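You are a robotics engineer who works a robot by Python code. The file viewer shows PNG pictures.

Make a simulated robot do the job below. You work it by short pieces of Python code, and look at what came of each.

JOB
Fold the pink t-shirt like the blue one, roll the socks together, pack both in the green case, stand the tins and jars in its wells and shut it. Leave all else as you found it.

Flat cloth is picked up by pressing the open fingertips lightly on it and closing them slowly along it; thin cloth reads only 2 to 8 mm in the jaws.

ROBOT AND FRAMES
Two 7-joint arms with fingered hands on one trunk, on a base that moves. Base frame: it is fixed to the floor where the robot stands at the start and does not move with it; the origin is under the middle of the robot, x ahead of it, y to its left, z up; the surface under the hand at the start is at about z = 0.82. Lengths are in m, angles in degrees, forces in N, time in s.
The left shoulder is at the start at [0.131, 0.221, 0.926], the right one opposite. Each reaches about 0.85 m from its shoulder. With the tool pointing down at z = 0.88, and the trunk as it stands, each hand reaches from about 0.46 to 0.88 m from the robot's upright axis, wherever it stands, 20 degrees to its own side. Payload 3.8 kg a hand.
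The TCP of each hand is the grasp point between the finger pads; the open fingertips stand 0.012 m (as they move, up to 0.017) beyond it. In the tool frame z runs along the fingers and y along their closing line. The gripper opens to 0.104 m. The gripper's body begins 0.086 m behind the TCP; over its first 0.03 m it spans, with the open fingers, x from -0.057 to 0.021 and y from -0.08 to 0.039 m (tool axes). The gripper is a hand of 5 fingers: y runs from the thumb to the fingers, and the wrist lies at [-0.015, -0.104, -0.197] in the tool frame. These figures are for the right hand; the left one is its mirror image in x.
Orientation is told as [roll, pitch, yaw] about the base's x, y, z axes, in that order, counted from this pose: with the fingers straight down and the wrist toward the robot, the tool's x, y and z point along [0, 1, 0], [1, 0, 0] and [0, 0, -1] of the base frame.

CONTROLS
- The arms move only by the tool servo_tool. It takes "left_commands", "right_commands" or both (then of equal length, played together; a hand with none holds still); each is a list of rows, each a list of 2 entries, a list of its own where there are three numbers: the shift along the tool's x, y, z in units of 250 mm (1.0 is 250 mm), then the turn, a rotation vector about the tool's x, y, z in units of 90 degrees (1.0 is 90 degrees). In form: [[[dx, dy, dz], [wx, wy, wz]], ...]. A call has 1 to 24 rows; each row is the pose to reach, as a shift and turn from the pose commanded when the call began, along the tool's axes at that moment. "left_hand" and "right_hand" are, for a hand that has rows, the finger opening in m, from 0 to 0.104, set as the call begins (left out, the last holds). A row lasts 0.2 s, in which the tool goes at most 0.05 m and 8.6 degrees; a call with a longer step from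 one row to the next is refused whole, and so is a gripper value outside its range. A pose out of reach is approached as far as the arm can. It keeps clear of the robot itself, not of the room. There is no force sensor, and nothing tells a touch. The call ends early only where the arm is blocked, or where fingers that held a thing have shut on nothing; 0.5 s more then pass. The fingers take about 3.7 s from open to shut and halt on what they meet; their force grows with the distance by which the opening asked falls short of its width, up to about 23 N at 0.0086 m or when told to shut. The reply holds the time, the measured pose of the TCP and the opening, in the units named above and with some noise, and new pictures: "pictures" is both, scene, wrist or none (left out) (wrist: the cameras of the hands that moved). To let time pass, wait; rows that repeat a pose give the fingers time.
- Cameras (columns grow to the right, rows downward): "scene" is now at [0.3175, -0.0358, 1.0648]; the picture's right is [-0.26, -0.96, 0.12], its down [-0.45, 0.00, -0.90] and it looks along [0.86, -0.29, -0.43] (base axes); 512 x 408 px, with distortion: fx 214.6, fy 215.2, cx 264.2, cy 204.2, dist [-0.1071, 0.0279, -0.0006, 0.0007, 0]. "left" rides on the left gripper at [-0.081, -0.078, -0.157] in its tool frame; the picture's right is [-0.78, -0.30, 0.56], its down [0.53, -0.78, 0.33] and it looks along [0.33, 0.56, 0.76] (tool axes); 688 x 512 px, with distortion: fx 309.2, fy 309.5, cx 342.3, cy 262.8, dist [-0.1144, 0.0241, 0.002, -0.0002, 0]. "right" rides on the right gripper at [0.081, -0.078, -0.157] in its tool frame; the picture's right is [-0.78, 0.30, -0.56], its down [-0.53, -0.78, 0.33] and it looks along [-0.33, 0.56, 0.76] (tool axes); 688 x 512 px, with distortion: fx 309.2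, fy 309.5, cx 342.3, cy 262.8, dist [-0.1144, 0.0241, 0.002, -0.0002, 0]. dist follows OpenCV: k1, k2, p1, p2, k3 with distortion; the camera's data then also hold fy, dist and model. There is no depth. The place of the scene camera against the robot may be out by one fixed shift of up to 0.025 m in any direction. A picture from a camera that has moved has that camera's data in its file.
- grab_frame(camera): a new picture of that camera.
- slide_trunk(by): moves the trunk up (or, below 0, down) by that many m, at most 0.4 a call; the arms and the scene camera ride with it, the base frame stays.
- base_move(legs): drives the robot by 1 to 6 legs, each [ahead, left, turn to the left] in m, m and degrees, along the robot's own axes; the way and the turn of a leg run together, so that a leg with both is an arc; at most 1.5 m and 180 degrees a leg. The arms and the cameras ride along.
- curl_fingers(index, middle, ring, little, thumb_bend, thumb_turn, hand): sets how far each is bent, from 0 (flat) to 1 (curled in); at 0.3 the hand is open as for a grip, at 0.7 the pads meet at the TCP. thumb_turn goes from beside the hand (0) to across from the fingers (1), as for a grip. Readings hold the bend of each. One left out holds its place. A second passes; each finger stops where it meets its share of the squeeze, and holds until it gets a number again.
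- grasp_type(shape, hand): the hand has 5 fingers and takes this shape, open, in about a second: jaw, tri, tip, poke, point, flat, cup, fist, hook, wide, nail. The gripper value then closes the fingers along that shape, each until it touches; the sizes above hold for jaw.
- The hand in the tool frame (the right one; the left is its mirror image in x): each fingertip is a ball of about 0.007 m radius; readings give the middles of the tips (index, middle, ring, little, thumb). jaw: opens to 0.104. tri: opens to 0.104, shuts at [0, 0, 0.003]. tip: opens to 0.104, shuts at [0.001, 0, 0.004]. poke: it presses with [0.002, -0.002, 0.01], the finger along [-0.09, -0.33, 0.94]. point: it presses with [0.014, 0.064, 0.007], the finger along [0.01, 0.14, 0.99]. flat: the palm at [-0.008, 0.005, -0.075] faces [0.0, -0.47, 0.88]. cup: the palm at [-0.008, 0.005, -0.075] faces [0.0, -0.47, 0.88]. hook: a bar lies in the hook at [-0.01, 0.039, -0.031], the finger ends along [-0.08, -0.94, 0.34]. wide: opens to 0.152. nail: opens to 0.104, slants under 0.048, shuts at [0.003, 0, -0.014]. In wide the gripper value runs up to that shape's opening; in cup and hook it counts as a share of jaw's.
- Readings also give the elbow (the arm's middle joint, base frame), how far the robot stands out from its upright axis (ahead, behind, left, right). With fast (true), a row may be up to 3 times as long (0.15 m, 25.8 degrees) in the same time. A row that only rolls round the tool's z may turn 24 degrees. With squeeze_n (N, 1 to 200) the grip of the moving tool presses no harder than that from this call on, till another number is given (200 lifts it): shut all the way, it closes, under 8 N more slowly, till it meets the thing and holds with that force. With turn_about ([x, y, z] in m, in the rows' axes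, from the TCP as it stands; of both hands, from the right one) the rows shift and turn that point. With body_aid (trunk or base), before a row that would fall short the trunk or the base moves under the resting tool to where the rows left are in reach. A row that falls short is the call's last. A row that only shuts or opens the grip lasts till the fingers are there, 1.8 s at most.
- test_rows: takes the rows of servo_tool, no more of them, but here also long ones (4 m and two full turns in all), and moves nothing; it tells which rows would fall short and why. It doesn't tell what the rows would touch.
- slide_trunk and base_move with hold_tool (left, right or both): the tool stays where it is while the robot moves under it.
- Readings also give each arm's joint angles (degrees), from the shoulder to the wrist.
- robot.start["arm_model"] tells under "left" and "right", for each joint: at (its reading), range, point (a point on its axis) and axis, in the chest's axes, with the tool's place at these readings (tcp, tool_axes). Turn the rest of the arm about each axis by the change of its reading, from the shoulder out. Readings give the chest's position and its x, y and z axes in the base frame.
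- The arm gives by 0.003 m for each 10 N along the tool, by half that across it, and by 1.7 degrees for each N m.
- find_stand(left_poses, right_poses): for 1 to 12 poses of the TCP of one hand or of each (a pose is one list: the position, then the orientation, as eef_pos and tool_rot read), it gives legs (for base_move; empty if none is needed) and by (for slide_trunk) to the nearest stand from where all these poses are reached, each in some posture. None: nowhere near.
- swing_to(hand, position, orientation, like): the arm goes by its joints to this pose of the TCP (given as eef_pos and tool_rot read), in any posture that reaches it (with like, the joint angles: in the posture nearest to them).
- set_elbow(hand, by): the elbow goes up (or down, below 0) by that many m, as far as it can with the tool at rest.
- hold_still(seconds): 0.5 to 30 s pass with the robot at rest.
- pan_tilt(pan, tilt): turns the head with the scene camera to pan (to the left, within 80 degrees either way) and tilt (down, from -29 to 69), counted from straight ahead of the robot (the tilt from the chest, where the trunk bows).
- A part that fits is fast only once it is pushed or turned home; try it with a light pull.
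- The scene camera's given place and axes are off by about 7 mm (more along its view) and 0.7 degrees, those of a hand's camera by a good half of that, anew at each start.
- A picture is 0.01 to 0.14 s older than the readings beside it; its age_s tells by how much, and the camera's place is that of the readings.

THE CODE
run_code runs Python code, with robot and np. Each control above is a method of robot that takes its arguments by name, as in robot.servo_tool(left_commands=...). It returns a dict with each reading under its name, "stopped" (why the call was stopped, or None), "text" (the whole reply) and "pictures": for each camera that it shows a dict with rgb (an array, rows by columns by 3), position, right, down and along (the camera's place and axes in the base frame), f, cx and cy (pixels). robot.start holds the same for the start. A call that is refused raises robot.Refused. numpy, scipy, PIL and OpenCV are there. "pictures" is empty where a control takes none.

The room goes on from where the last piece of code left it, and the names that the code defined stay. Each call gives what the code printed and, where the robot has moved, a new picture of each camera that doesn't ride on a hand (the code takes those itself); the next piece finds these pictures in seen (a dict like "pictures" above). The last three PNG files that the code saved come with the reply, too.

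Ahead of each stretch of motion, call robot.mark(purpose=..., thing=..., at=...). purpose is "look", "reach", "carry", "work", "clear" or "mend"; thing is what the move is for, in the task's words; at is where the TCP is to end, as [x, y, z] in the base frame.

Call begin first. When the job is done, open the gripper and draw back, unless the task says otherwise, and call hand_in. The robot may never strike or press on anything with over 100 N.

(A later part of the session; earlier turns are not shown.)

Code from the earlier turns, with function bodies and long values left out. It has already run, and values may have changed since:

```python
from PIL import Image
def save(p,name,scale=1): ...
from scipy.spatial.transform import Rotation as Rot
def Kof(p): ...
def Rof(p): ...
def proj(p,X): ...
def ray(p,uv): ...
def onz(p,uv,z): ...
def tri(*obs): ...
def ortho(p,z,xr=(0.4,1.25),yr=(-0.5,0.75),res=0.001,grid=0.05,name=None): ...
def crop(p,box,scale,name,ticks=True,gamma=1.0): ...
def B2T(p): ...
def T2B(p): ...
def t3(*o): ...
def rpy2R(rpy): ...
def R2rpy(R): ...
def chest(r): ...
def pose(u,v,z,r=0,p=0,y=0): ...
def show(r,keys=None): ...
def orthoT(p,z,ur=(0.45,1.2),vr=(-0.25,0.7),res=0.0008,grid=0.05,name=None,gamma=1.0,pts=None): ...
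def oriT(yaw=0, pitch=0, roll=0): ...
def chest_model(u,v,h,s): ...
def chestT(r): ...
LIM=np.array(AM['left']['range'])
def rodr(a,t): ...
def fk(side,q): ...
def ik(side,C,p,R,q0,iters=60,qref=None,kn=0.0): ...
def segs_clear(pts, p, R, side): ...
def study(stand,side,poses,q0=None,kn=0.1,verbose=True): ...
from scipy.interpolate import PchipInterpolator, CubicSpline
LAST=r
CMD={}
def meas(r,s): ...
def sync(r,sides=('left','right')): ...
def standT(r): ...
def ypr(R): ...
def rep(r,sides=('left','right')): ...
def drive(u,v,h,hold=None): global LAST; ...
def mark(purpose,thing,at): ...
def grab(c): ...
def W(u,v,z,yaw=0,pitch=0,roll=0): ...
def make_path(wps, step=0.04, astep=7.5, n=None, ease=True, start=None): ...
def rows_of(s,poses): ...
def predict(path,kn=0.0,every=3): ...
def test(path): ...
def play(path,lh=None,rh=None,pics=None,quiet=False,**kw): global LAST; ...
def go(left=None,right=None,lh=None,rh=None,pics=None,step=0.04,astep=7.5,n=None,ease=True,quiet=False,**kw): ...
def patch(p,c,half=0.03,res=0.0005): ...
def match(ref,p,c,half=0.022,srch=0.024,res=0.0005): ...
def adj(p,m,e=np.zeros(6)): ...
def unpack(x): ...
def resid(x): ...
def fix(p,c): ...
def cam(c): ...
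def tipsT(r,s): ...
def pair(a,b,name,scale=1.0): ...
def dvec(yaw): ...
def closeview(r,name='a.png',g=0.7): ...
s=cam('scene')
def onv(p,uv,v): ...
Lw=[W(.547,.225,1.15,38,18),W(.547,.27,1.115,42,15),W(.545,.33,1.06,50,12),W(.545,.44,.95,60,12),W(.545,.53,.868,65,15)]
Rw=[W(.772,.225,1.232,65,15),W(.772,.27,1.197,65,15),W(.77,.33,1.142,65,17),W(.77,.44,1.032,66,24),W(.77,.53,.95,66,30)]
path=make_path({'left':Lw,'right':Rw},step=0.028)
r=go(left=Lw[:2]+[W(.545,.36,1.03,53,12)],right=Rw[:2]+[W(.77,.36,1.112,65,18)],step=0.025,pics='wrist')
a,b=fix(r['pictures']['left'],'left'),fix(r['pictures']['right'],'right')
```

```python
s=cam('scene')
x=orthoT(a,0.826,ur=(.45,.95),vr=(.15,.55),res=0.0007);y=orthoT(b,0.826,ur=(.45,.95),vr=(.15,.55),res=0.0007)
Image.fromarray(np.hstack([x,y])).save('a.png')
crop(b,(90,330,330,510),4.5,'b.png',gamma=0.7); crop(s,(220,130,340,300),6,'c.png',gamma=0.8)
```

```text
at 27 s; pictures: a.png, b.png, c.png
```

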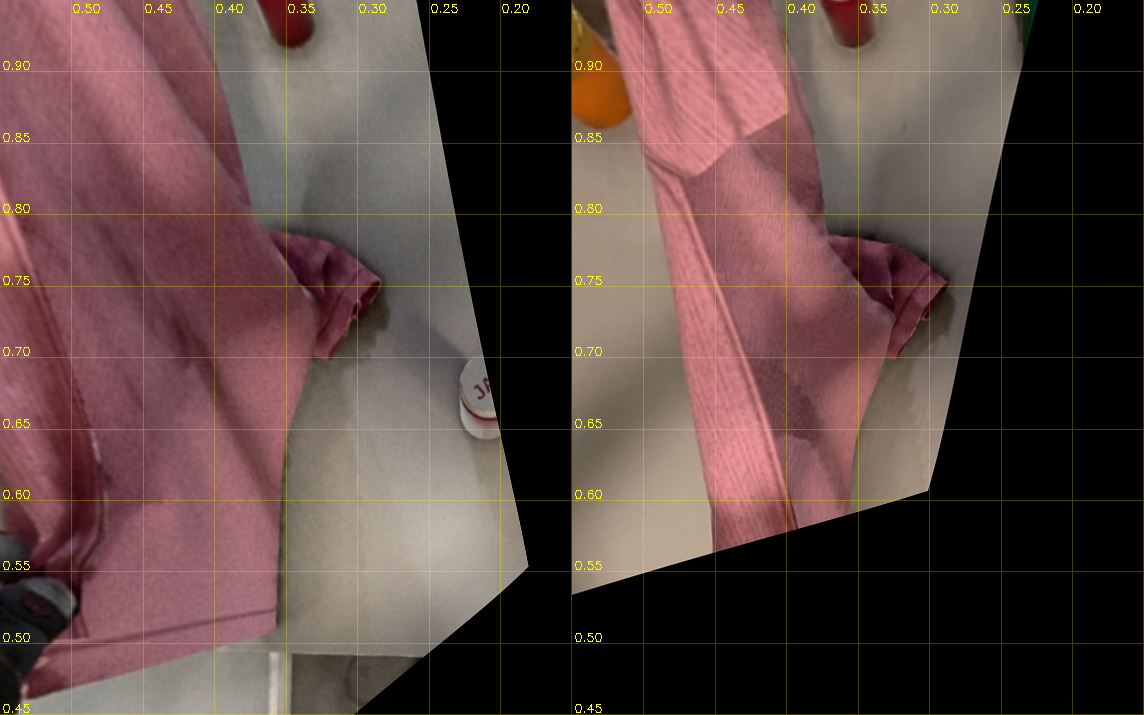

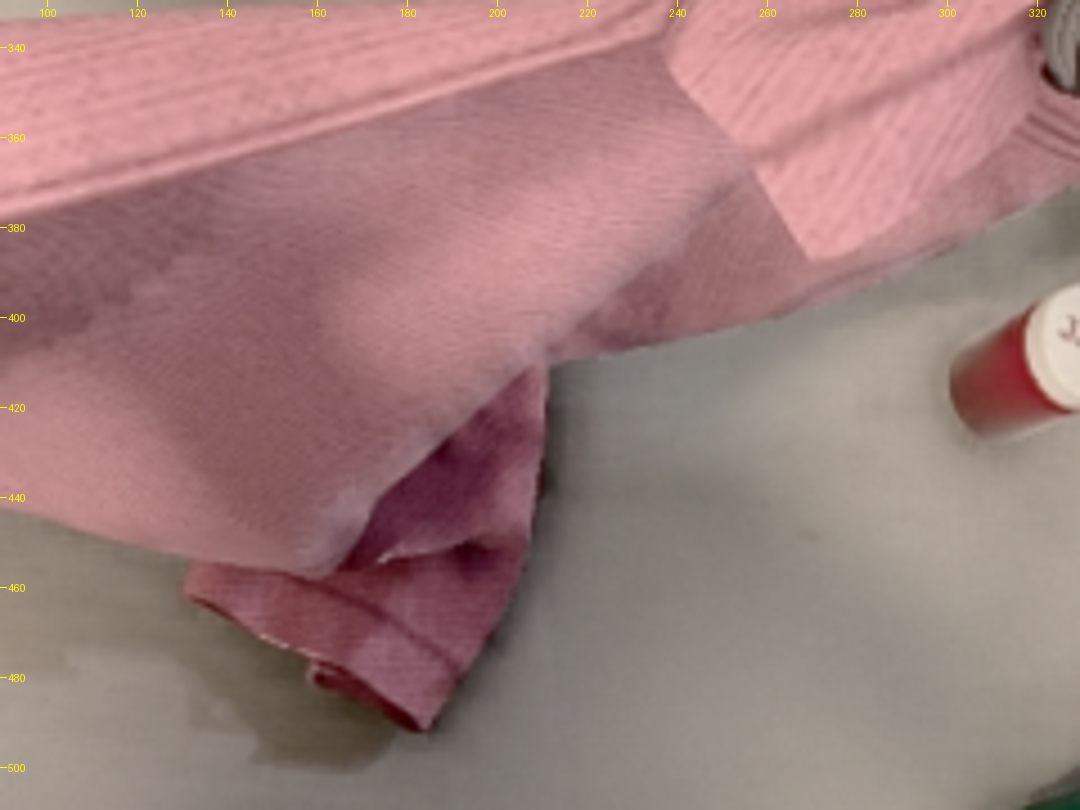

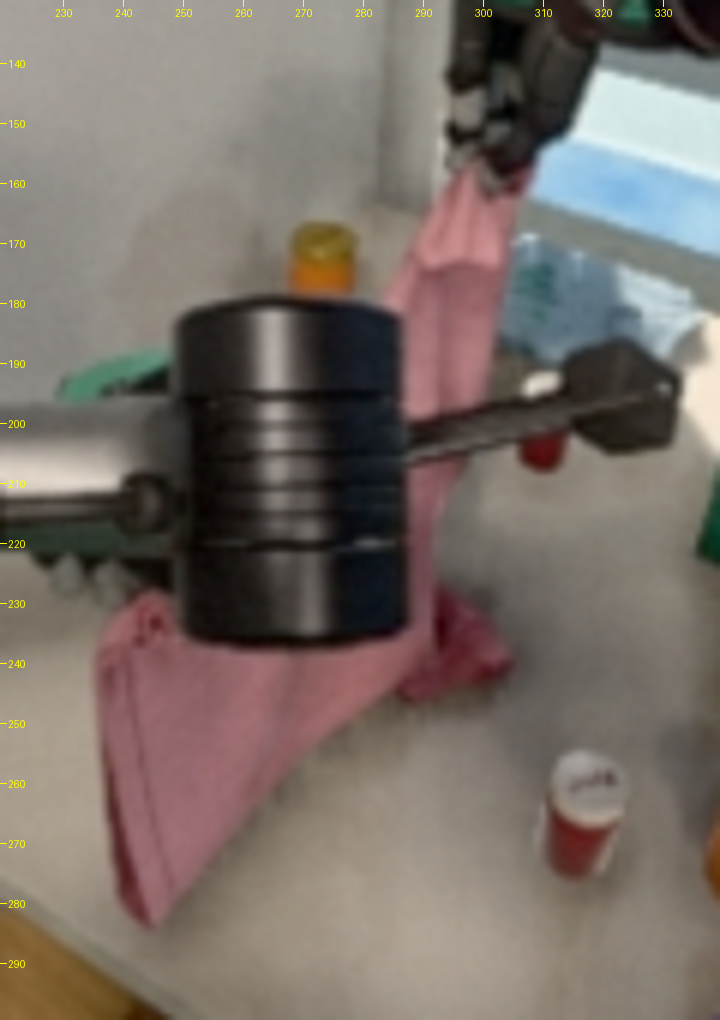

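```python
mark('work','pink t-shirt',(.745,.53,.95))
path=make_path({'left':[W(.556,.40,.995,57,12),W(.545,.465,.93,62,13),W(.525,.535,.868,65,15)],'right':[W(.783,.40,1.077,66,20),W(.770,.465,1.012,68,24),W(.748,.53,.95,70,28)]},step=0.022)
predict(path)
r=play(path,pics='wrist')
a,b=fix(r['pictures']['left'],'left'),fix(r['pictures']['right'],'right')
save(a,'a.png',1.5); save(b,'b.png',1.5)
s=cam('scene'); crop(s,(170,150,370,320),5,'c.png',gamma=0.8)
```

```text
left 13 rows; err 0.000 min clr wall,counter,table [0.11 0.38 0.1 ] end q [  74.   23. -107.   80.   21.  -72.  108.] elb [0.16 0.49 1.18]
right 13 rows; err 0.000 min clr wall,counter,table [0.15 0.11 0.17] end q [ 64.   7. -56.  31.  79. -18. -31.] elb [0.52 0.08 1.15]
t 30.0 stopped None stand [ 0.153  0.07  41.5  ] trunk [-0.342, 0.114]
  left p [0.5243 0.5353 0.8689] ypr [64.9 14.9 -0.1] dev [-0.7  0.3  0.9] gap 0.0 q [74.2, 22.9, -105.9, 80.8, 20.6, -72.6, 108.1] elb [0.16 0.49 1.18]
  right p [0.7476 0.5297 0.9503] ypr [69.7 28.2  0.1] dev [-0.4 -0.3  0.3] gap 0.0 q [63.8, 7.8, -56.4, 33.0, 77.1, -17.6, -28.4] elb [0.52 0.08 1.14]
at 30 s; pictures: scene, a.png, b.png, c.png
```

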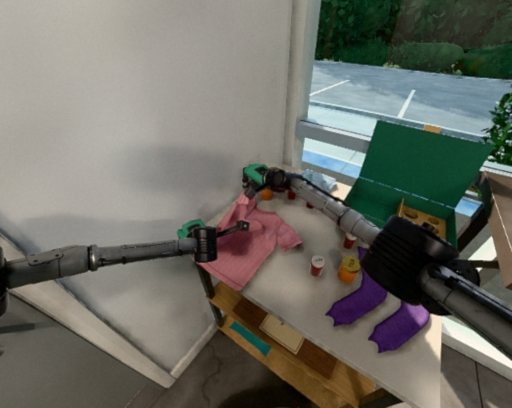

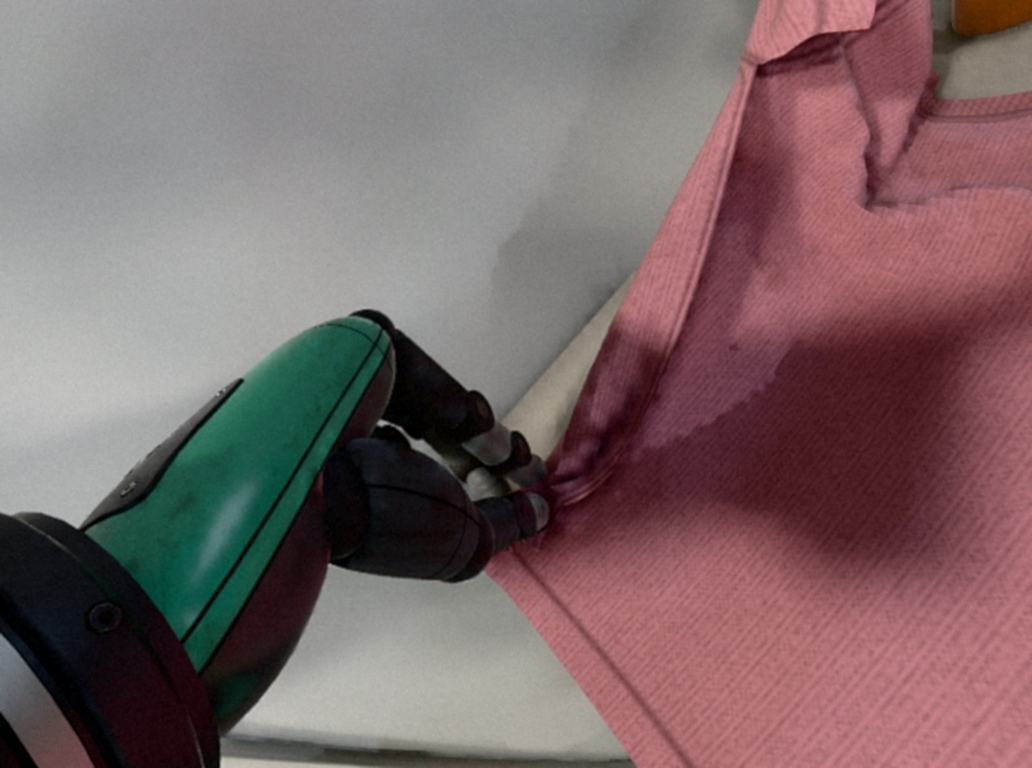

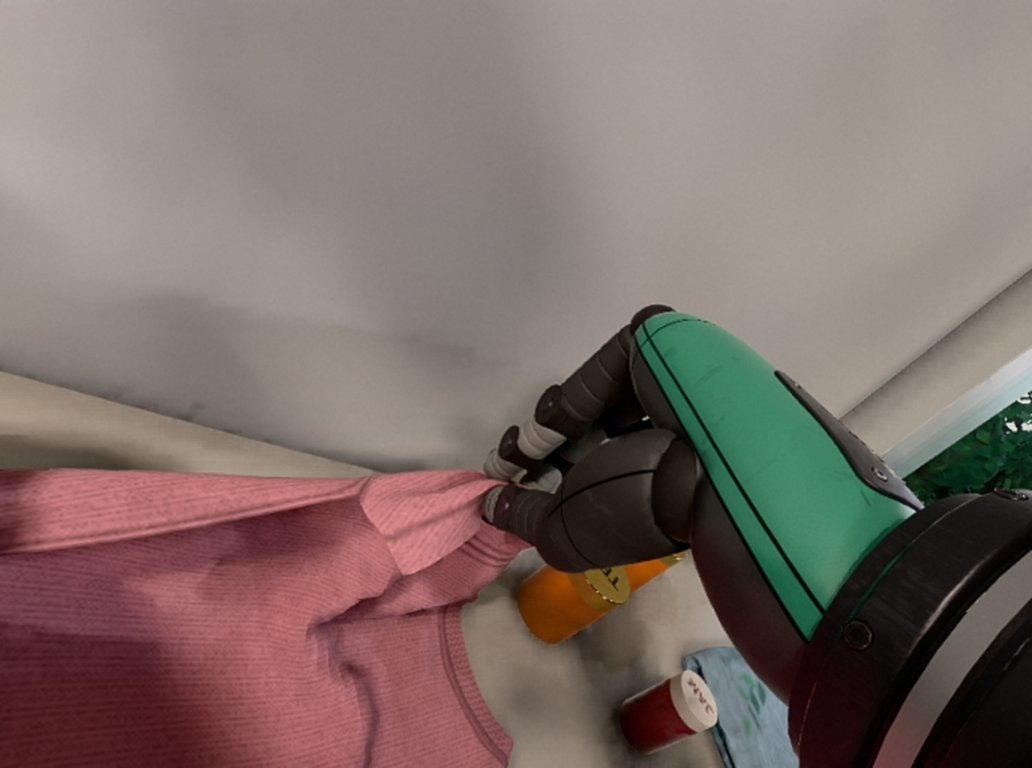

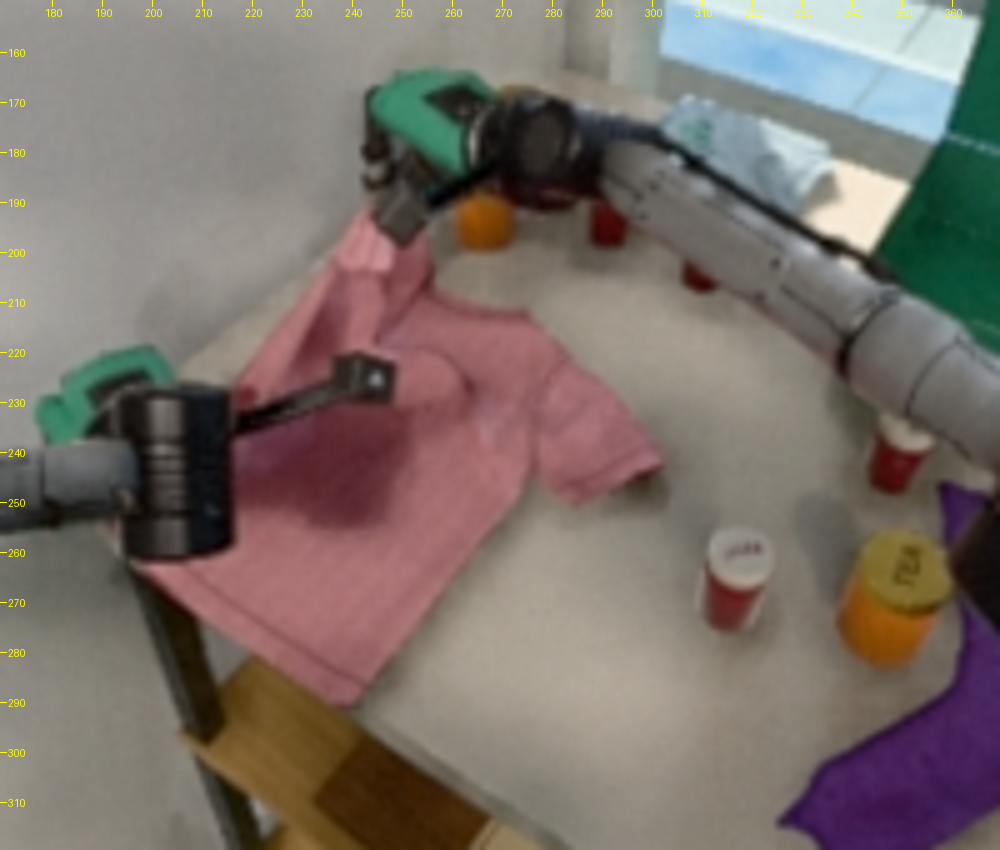

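```python
kw=dict(ur=(.44,.92),vr=(.22,.66),res=0.001)
Image.fromarray(np.hstack([orthoT(a,0.826,**kw),orthoT(b,0.826,**kw),orthoT(s,0.826,**kw)])).save('a.png')
```

```text
at 30 s; pictures: a.png
```

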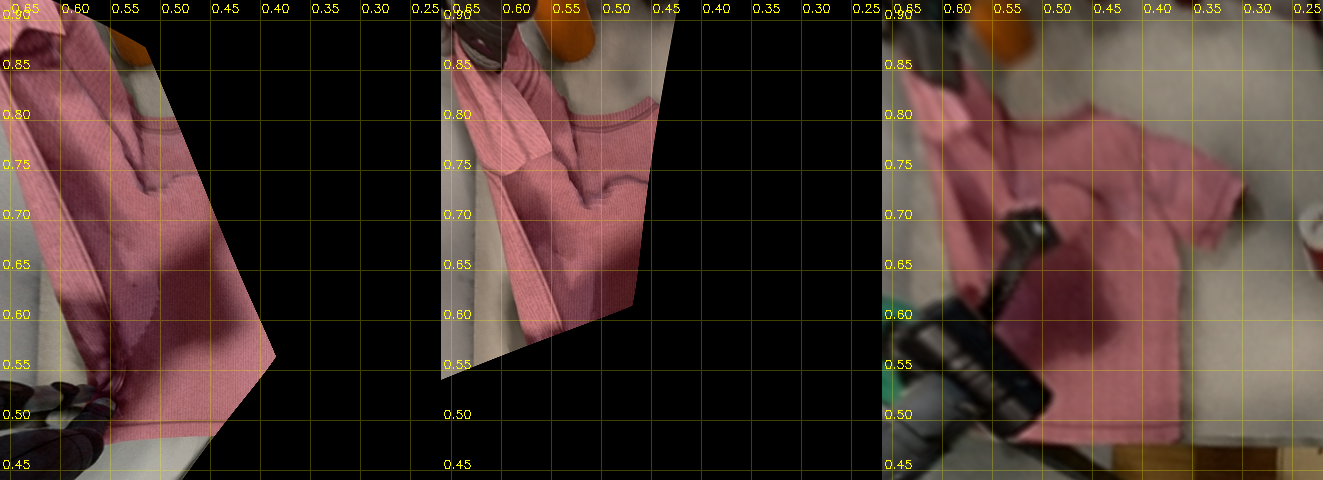

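```python
mark('work','pink t-shirt',(.757,.468,.845))
path=make_path({'left':[W(.526,.562,.852,72,15),W(.526,.562,.844,76,12),W(.526,.553,.839,78,10)],'right':[W(.754,.545,.925,74,30),W(.757,.515,.885,74,28),W(.757,.468,.846,74,24)]},step=0.018)
predict(path)
r=play(path,pics='wrist')
a,b=fix(r['pictures']['left'],'left'),fix(r['pictures']['right'],'right')
save(a,'a.png',1.3); save(b,'b.png',1.3)
s=cam('scene'); Image.fromarray(np.hstack([orthoT(a,0.828,**kw),orthoT(b,0.828,**kw),orthoT(s,0.828,**kw)])).save('c.png')
```

```text
left 10 rows; err 0.000 min clr wall,counter,table [0.09 0.53 0.08] end q [  70.   16. -102.   65.   28.  -74.  109.] elb [0.19 0.46 1.16]
right 10 rows; err 0.040 min clr wall,counter,table [0.14 0.25 0.07] end q [ 60.   1. -28.  11.  97. -26. -83.] elb [0.51 0.09 1.14]
!! STOP/short: None
['right hand out of reach, approached as far as the arm can: row 2 (row 2: the arm is stretched; short by 0.01 m and 2.0 degrees)', "left joints allow a turn about the tool's z of: [80.0, -60.0]", "right joints allow a turn about the tool's z of: [0.0, 0.0]"]
t 32.0 stopped None stand [ 0.153  0.07  41.5  ] trunk [-0.342, 0.114]
  left p [0.5254 0.5567 0.8565] ypr [69.9 15.   0. ] dev [-0.6  3.7 17.5] gap 0.0 q [72.6, 20.5, -105.1, 73.7, 21.6, -72.4, 109.0] elb [0.17 0.48 1.17]
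  right p [0.7496 0.5367 0.9425] ypr [71.5 28.9  0.2] dev [-7.4 68.7 96.5] gap 0.0 q [66.8, -0.2, -47.0, 16.4, 98.2, -19.6, -61.0] elb [0.5  0.11 1.16]
at 32 s; pictures: scene, a.png, b.png, c.png
```

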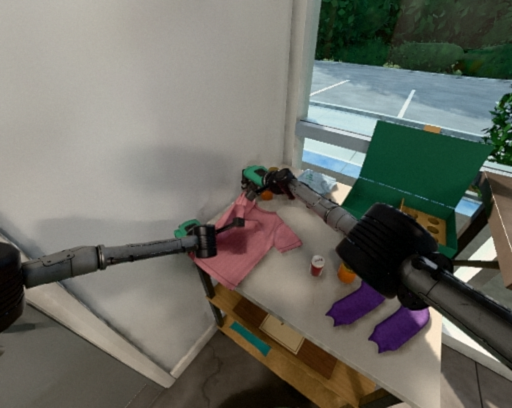

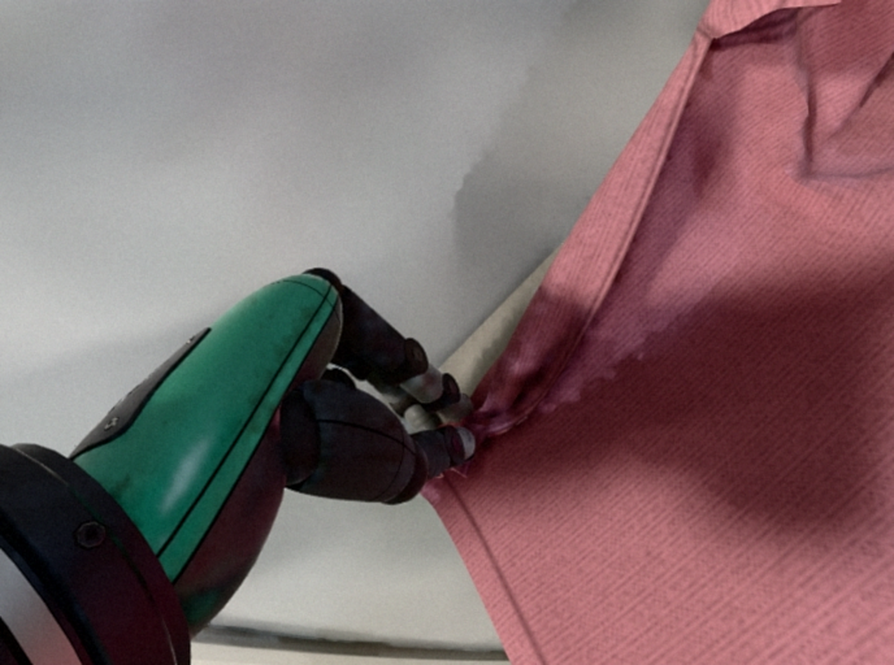

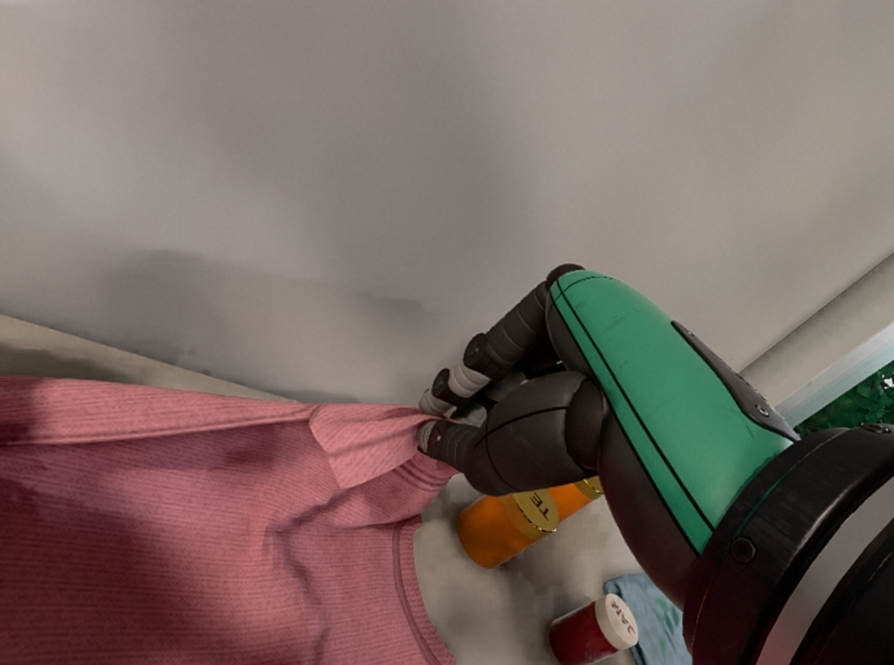

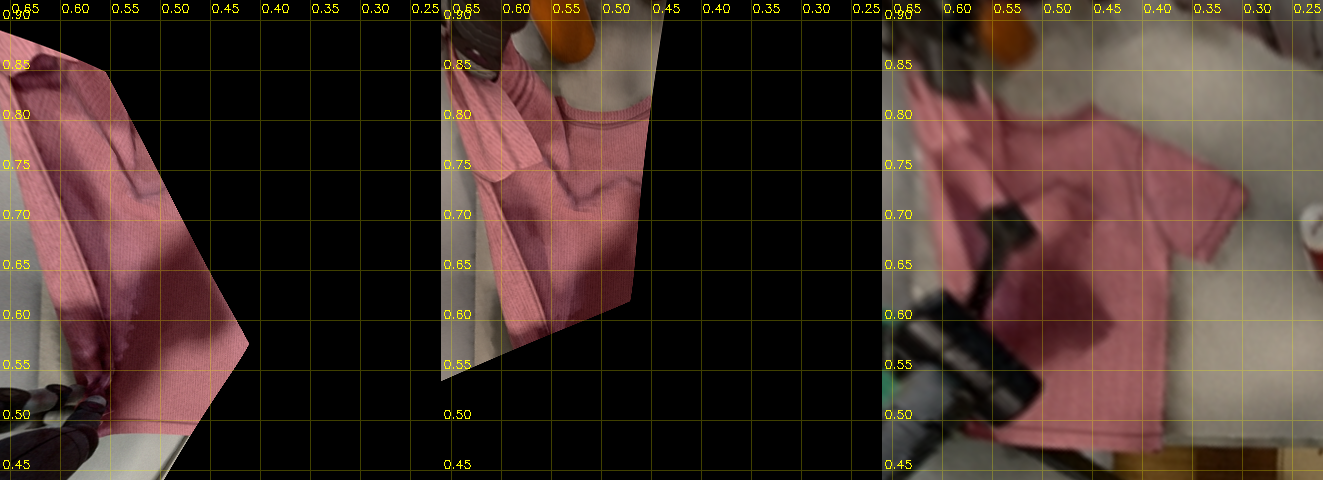

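```python
def predict(path,C=None,q0=None,verbose=True):
    C=C or chestT(LAST); ok=True
    for s,ps in path.items():
        q=np.array((q0 or {}).get(s,LAST[s+'_joint angles'])); worst=np.array([9,9,9.]); we=0; mg=999
        for i,(p,R) in enumerate(ps):
            q,err,pts=ik(s,C,p,R,q)
            cl=np.array(segs_clear(pts,p,R,s)); worst=np.minimum(worst,cl); we=max(we,err); mg=min(mg,np.minimum(q-LIM[:,0],LIM[:,1]-q).min())
        if verbose: print(s,len(ps),'rows; err %.3f mg %d'%(we,mg),'min clr wall,counter,table',worst.round(2),'end q',q.round(0),'elb',pts[3].round(2))
        ok&=we<0.003 and worst[:2].min()>0.015
    return ok
def reach_ok(path):
    n=len(next(iter(path.values()))); idx=np.unique(np.round(np.linspace(0,n-1,min(n,24))).astype(int))
    t=robot.test_rows(**{s+'_commands':rows_of(s,[ps[i] for i in idx]) for s,ps in path.items()})['text']
    if 'every row is in reach' not in t: print(t); return False
    return True
def sgo(left=None,right=None,lh=None,rh=None,pics=None,step=0.04,astep=7.5,n=None,ease=True,quiet=False,force=False,**kw):
    wps={}
    if left is not None: wps['left']=left
    if right is not None: wps['right']=right
    path=make_path(wps,step,astep,n,ease)
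    ok=predict(path,verbose=not quiet); ok2=reach_ok(path)
    if not (ok2 and (ok or force)):
        if quiet: predict(path)
        raise RuntimeError('not played')
    r=play(path,lh,rh,pics,quiet,**kw)
    if r['stopped']: raise RuntimeError('stopped: '+str(r['stopped']))
    return r
path=make_path({'left':[W(.526,.572,.846,76,12),W(.526,.565,.839,78,10)],'right':[W(.754,.555,.92,74,30),W(.757,.48,.846,74,24)]},step=0.018)
for s_ in (0.24,0.2,0.16):
    print(s_); predict(path,C=chest_model(*standT(LAST),s_))
```

```text
0.24
left 9 rows; err 0.000 mg 31 min clr wall,counter,table [0.08 0.55 0.08] end q [ 80.  24. -99.  81.  30. -83. 107.] elb [0.18 0.51 1.12]
right 9 rows; err 0.000 mg 33 min clr wall,counter,table [0.13 0.15 0.07] end q [ 65.  24. -68.  52.  82. -18. -22.] elb [0.57 0.02 1.06]
0.2
left 9 rows; err 0.000 mg 25 min clr wall,counter,table [0.06 0.55 0.08] end q [ 86.  27. -96.  90.  32. -89. 106.] elb [0.18 0.53 1.09]
right 9 rows; err 0.000 mg 42 min clr wall,counter,table [0.13 0.12 0.07] end q [ 70.  31. -69.  66.  67. -23.  -2.] elb [0.6  0.   1.03]
0.16
left 9 rows; err 0.000 mg 19 min clr wall,counter,table [0.04 0.55 0.08] end q [ 92.  30. -93.  97.  34. -95. 104.] elb [0.18 0.55 1.06]
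right 9 rows; err 0.000 mg 46 min clr wall,counter,table [0.13 0.1  0.07] end q [ 74.  35. -65.  76.  60. -29.   6.] elb [ 0.62 -0.01  1.  ]
at 32 s; pictures: none, as the robot has not moved
```

```python
r=robot.slide_trunk(by=-0.07,hold_tool='both'); LAST=r; rep(r); sync(r); print(r['chest position'],r['chest axes'])
r=sgo(left=[W(.526,.572,.846,75,12),W(.526,.568,.839,78,10)],right=[W(.754,.555,.92,74,30),W(.757,.527,.885,74,28),W(.757,.482,.846,74,24)],step=0.018,pics='wrist')
a,b=fix(r['pictures']['left'],'left'),fix(r['pictures']['right'],'right')
save(a,'a.png',1.3); save(b,'b.png',1.3)
s=cam('scene'); Image.fromarray(np.hstack([orthoT(a,0.828,**kw),orthoT(b,0.828,**kw),orthoT(s,0.828,**kw)])).save('c.png')
```

```text
t 33.9 stopped None stand [ 0.153  0.07  41.5  ] trunk [-0.272, 0.184]
  left p [0.525  0.5567 0.8577] ypr [70.  15.1  0. ] dev [-0.4  0.   1.2] gap 0.0 q [82.0, 26.7, -102.4, 87.7, 25.5, -80.7, 106.2] elb [0.16 0.51 1.13]
  right p [0.7491 0.536  0.9443] ypr [71.4 28.8  0.1] dev [-0.5 -0.6  1.8] gap 0.0 q [70.1, 16.9, -62.7, 50.2, 64.4, -23.0, -5.3] elb [0.56 0.06 1.09]
[0.1629, 0.005, 1.2018] [[0.936, 0.3405, -0.0892], [-0.3419, 0.9397, 0.0], [0.0838, 0.0305, 0.996]]
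Traceback (most recent call last):
  File "code31", line 3, in <module>
    r=sgo(left=[W(.526,.572,.846,75,12),W(.526,.568,.839,78,10)],right=[W(.754,.555,.92,74,30),W(.757,.527,.885,74,28),W(.757,.482,.846,74,24)],step=0.018,pics='wrist')
  File "code30", line 21, in sgo
    path=make_path(wps,step,astep,n,ease)
  File "code14", line 14, in make_path
    pp=PchipInterpolator(t,np.array([x[0] for x in w]))
ValueError: The length of `y` along `axis`=0 doesn't match the length of `x`
at 34 s; pictures: scene
```

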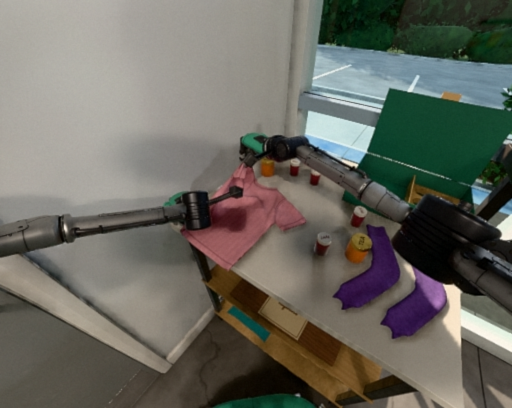

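```python
TRK=np.array([[0,0.095,0.943,25.5],[0.23,-0.006,1.2018,5.1],[0.30,-0.0186,1.2717,2.1],[0.41,-0.025,1.38,0.5]])
def chest_model(u,v,h,s):
    x,z,bw=[float(PchipInterpolator(TRK[:,0],TRK[:,i])(s)) for i in (1,2,3)]
    Rb=Rot.from_euler('z',h,degrees=True).as_matrix()
    return np.array([u,v,0])+Rb@np.array([x,0,z]), Rb@Rot.from_euler('y',bw,degrees=True).as_matrix()
r=sgo(left=[W(.526,.570,.850,73,13),W(.526,.572,.844,76,12),W(.526,.568,.839,78,10)],right=[W(.753,.550,.922,72,32),W(.757,.525,.885,72,30),W(.757,.482,.846,72,26)],step=0.018,pics='wrist')
a,b=fix(r['pictures']['left'],'left'),fix(r['pictures']['right'],'right')
save(a,'a.png',1.3); save(b,'b.png',1.3)
s=cam('scene'); Image.fromarray(np.hstack([orthoT(a,0.828,**kw),orthoT(b,0.828,**kw),orthoT(s,0.828,**kw)])).save('c.png')
```

```text
left 9 rows; err 0.000 mg 33 min clr wall,counter,table [0.08 0.55 0.08] end q [  80.   23. -100.   78.   31.  -81.  106.] elb [0.18 0.5  1.12]
right 9 rows; err 0.000 mg 34 min clr wall,counter,table [0.13 0.16 0.07] end q [ 61.  21. -63.  50.  77. -18. -22.] elb [0.56 0.03 1.05]
t 36.3 stopped None stand [ 0.153  0.07  41.5  ] trunk [-0.272, 0.184]
  left p [0.5268 0.5685 0.8384] ypr [78.1 10.  -0.2] dev [ 0.8  0.5 -0.6] gap 0.0 q [79.5, 23.0, -98.9, 78.4, 31.0, -81.6, 106.2] elb [0.18 0.5  1.12]
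  right p [0.7576 0.4823 0.8449] ypr [72.3 26.3  0. ] dev [ 0.6  0.3 -1.1] gap 0.0 q [60.2, 20.4, -60.1, 49.1, 77.8, -18.3, -24.9] elb [0.56 0.03 1.05]
at 36 s; pictures: scene, a.png, b.png, c.png
```

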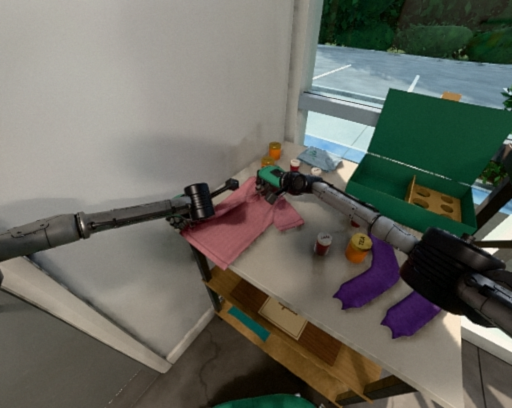

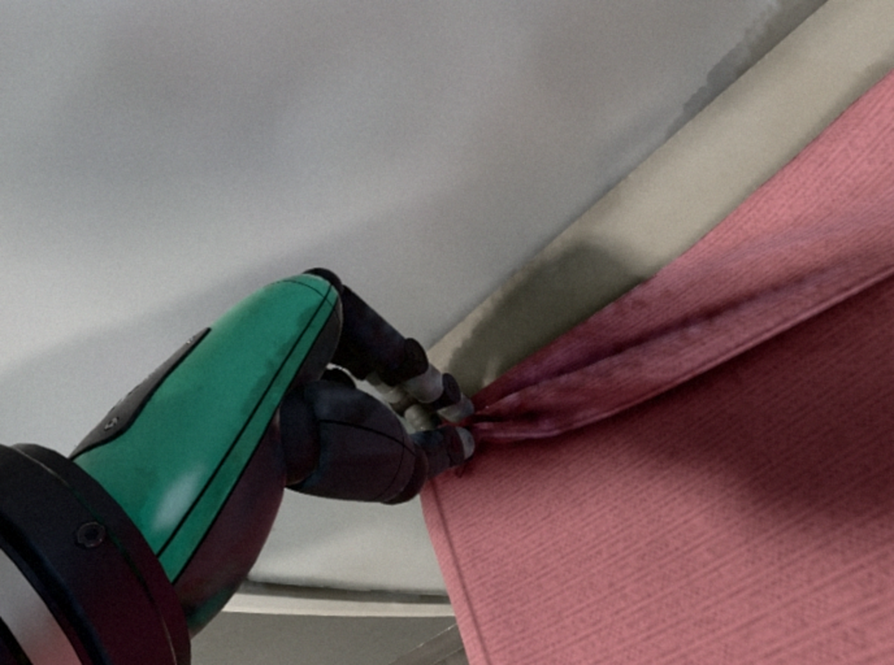

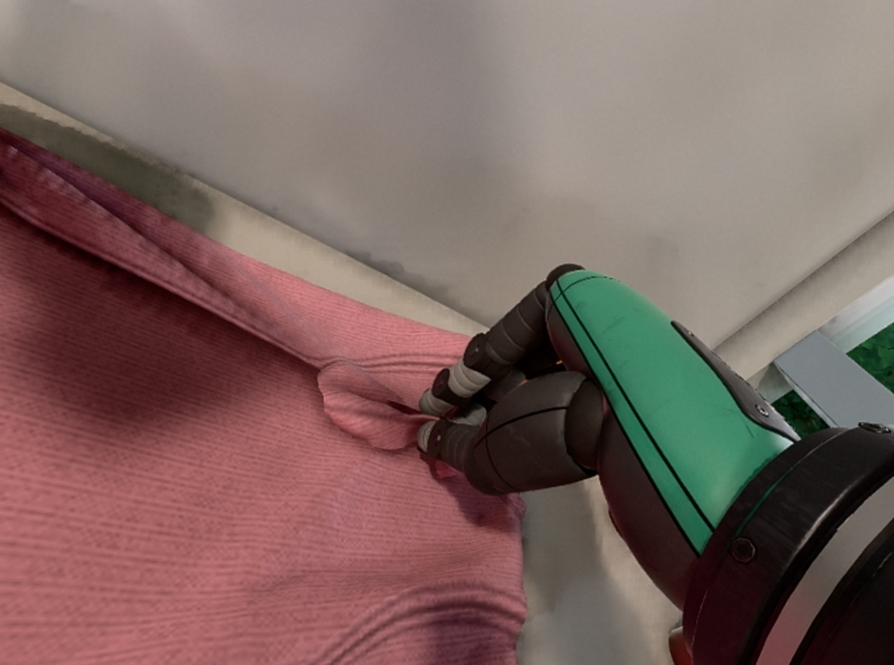

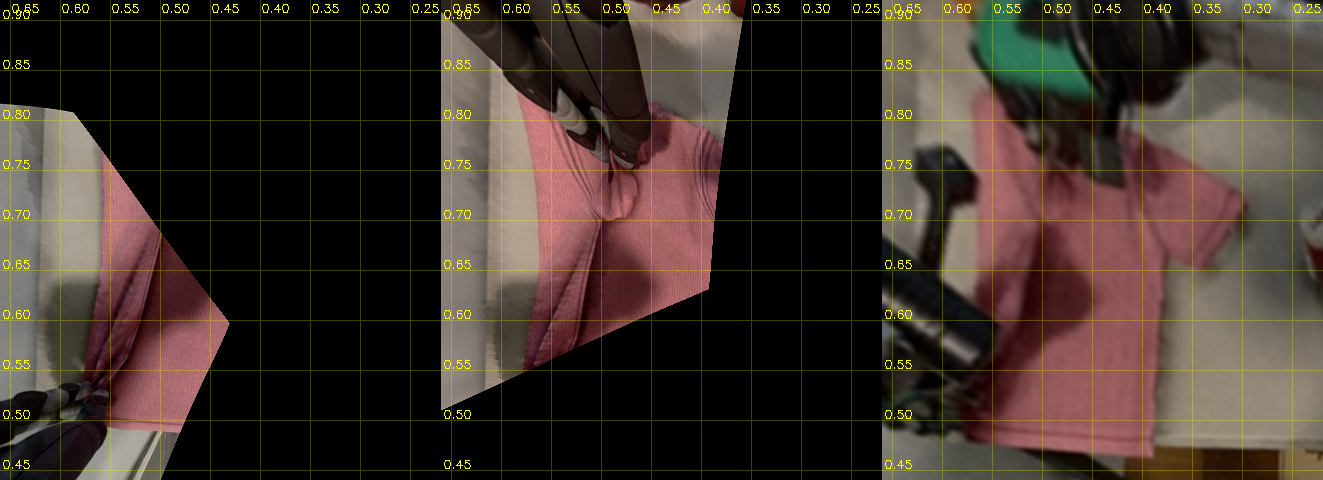

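```python
mark('clear','pink t-shirt',(.75,.40,.95))
r=sgo(left=[W(.523,.552,.843,78,10)],right=[W(.753,.470,.858,72,26)],n=9,ease=False,lh=0.042,rh=0.042,quiet=True)
r=sgo(left=[W(.523,.545,.875,76,10),W(.52,.42,.94,68,3)],right=[W(.753,.462,.89,72,24),W(.745,.34,.95,64,6)],step=0.03,pics='wrist')
a,b=fix(r['pictures']['left'],'left'),fix(r['pictures']['right'],'right')
save(a,'a.png',1.3); save(b,'b.png',1.3)
s=cam('scene'); Image.fromarray(np.hstack([orthoT(a,0.826,**kw),orthoT(b,0.826,**kw),orthoT(s,0.826,**kw)])).save('c.png')
```

```text
left 8 rows; err 0.000 mg 16 min clr wall,counter,table [0.08 0.44 0.1 ] end q [ 86.  22. -92. 101.  43. -98. 105.] elb [0.19 0.5  1.15]
right 8 rows; err 0.000 mg 49 min clr wall,counter,table [0.21 0.05 0.09] end q [ 67.  47. -61.  89.  60. -55.  16.] elb [ 0.6  -0.09  1.11]
t 41.0 stopped None stand [ 0.153  0.07  41.5  ] trunk [-0.272, 0.184]
  left p [0.5201 0.4202 0.9395] ypr [68.   3.  -0.2] dev [ 0.1  0.2 -0.5] gap 0.0425 q [86.5, 21.6, -91.7, 101.5, 42.6, -98.0, 105.1] elb [0.19 0.5  1.15]
  right p [0.7462 0.3398 0.9481] ypr [64.3  6.1 -0.2] dev [ 1.2 -0.2 -1.9] gap 0.0418 q [65.6, 47.0, -59.6, 89.0, 59.3, -55.2, 15.3] elb [ 0.6  -0.09  1.1 ]
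at 41 s; pictures: scene, a.png, b.png, c.png
```

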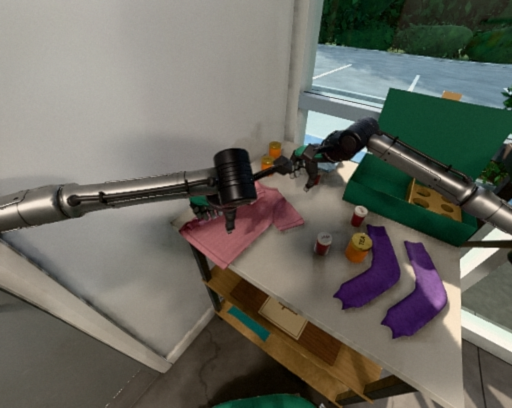

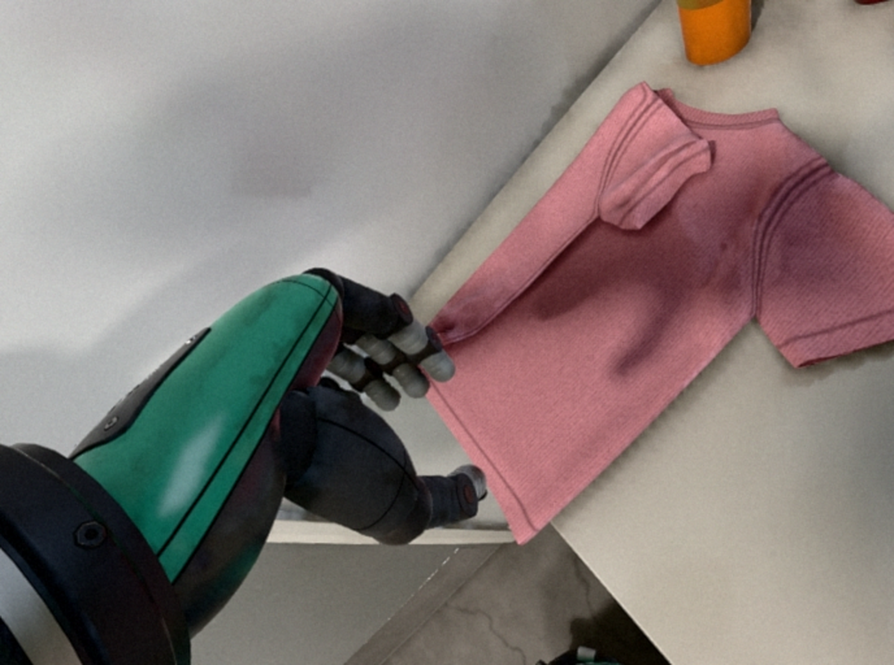

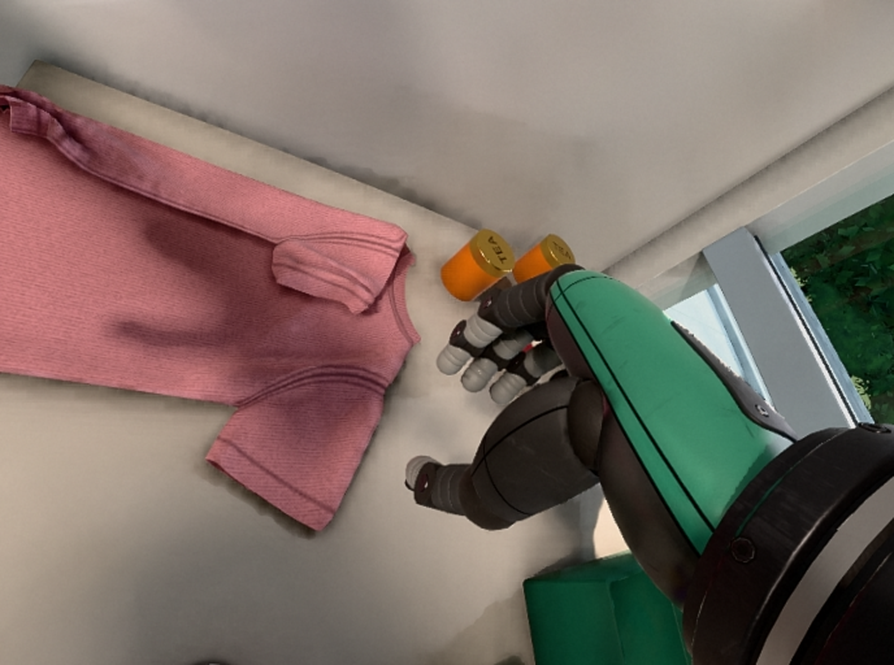

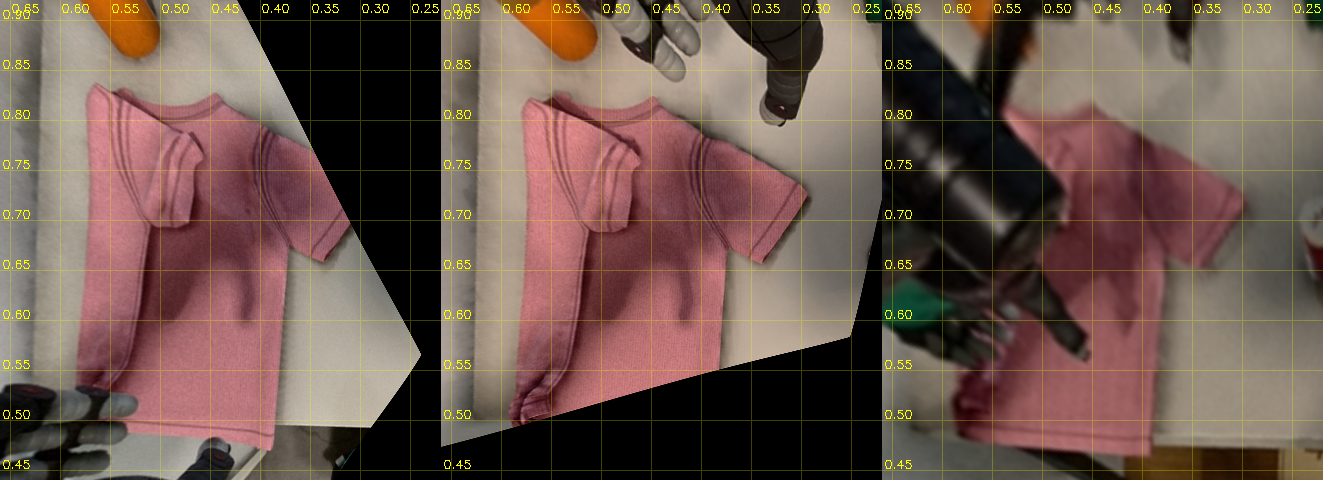

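```python
mark('reach','pink t-shirt',(.722,.328,.831))
r=sgo(left=[W(.519,.402,.87,78),W(.519,.402,.8315,80)],right=[W(.722,.328,.87,60),W(.722,.328,.8315,60)],lh=0.024,rh=0.035,step=0.022,pics='wrist')
a,b=closeview(r)
```

```text
left 7 rows; err 0.000 mg 15 min clr wall,counter,table [0.1  0.43 0.08] end q [ 76.  14. -96.  89.  39. -96. 118.] elb [0.21 0.47 1.1 ]
right 7 rows; err 0.000 mg 53 min clr wall,counter,table [0.3  0.05 0.08] end q [ 58.  43. -65.  85.  50. -51.  24.] elb [ 0.59 -0.08  1.07]
t 42.9 stopped None stand [ 0.153  0.07  41.5  ] trunk [-0.272, 0.184]
  left p [0.5201 0.4023 0.8319] ypr [80.1  0.3 -0.3] dev [1.1 0.3 0.4] gap 0.0233 q [75.7, 13.7, -96.0, 88.6, 37.8, -96.4, 117.6] elb [0.21 0.47 1.1 ]
  right p [0.7238 0.3283 0.8313] ypr [60.3  0.3 -0.2] dev [ 1.8  0.3 -0.2] gap 0.0359 q [58.3, 43.4, -65.6, 84.4, 50.3, -49.9, 23.3] elb [ 0.59 -0.08  1.07]
at 43 s; pictures: scene, a.png
```

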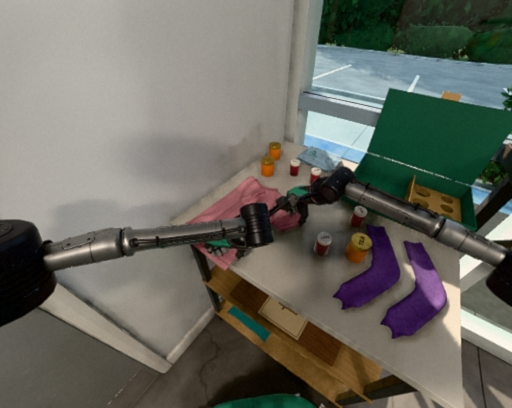

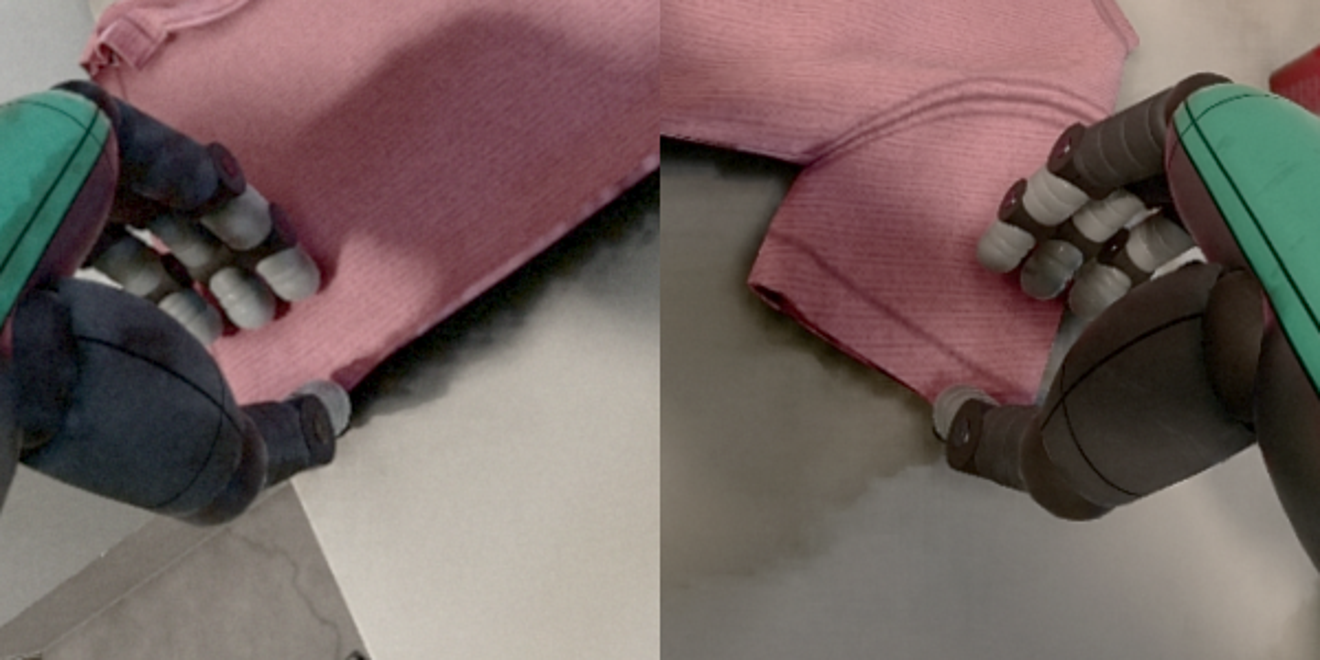

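```python
mark('work','pink t-shirt',(.735,.425,.918))
def pinch(sh,dz=-0.0015,n=8,**k):
    # close along the cloth; the TCP drifts toward the fingers by sh[side]
    path={}
    for s,d in sh.items():
        p,R=CMD[s]; y=R[:,1].copy(); y[2]=0; y/=np.linalg.norm(y)
        path[s]=[(p+y*d*min(1,i/(n-2))+np.array([0,0,dz]),R) for i in range(n)]
    return play(path,lh=0.0 if 'left' in sh else None,rh=0.0 if 'right' in sh else None,**k)
r=pinch({'left':0.008,'right':0.012},n=8,pics='wrist')
_=closeview(r,'a.png')
r=sgo(left=[W(.521,.418,.848,80,0),W(.521,.445,.866,82,-6)],right=[W(.731,.36,.88,64,3),W(.735,.425,.918,70,10)],step=0.02,pics='wrist')
a,b=fix(r['pictures']['left'],'left'),fix(r['pictures']['right'],'right')
pair(a,b,'b.png')
```

```text
t 45.0 stopped None stand [ 0.153  0.07  41.5  ] trunk [-0.272, 0.184]
  left p [0.5208 0.4094 0.8315] ypr [80.   0.1 -0.1] dev [ 0.4 -0.5  1.5] gap 0.0 q [77.1, 14.2, -96.9, 88.0, 39.3, -95.3, 117.1] elb [0.21 0.47 1.1 ]
  right p [0.7294 0.3388 0.8318] ypr [60.3  0.4 -0.2] dev [1.4 0.4 1.8] gap 0.0 q [59.4, 41.1, -65.5, 81.2, 51.0, -50.0, 21.8] elb [ 0.59 -0.07  1.07]
left 8 rows; err 0.000 mg 19 min clr wall,counter,table [0.11 0.44 0.08] end q [ 80.  19. -91.  87.  47. -94. 110.] elb [0.19 0.49 1.12]
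right 8 rows; err 0.000 mg 55 min clr wall,counter,table [0.23 0.06 0.08] end q [ 68.  32. -63.  72.  59. -47.   7.] elb [ 0.59 -0.02  1.09]
t 47.4 stopped None stand [ 0.153  0.07  41.5  ] trunk [-0.272, 0.184]
  left p [0.5211 0.4454 0.8656] ypr [81.9 -5.9  0. ] dev [ 0.1  0.4 -0.4] gap 0.0 q [79.2, 19.4, -90.8, 87.5, 45.9, -94.1, 110.2] elb [0.19 0.49 1.12]
  right p [0.7366 0.4253 0.9168] ypr [70.3 10.1 -0.2] dev [ 1.6  0.3 -1.2] gap 0.0 q [67.7, 32.8, -63.4, 72.6, 59.7, -46.0, 7.0] elb [ 0.59 -0.02  1.09]
at 47 s; pictures: scene, a.png, b.png
```

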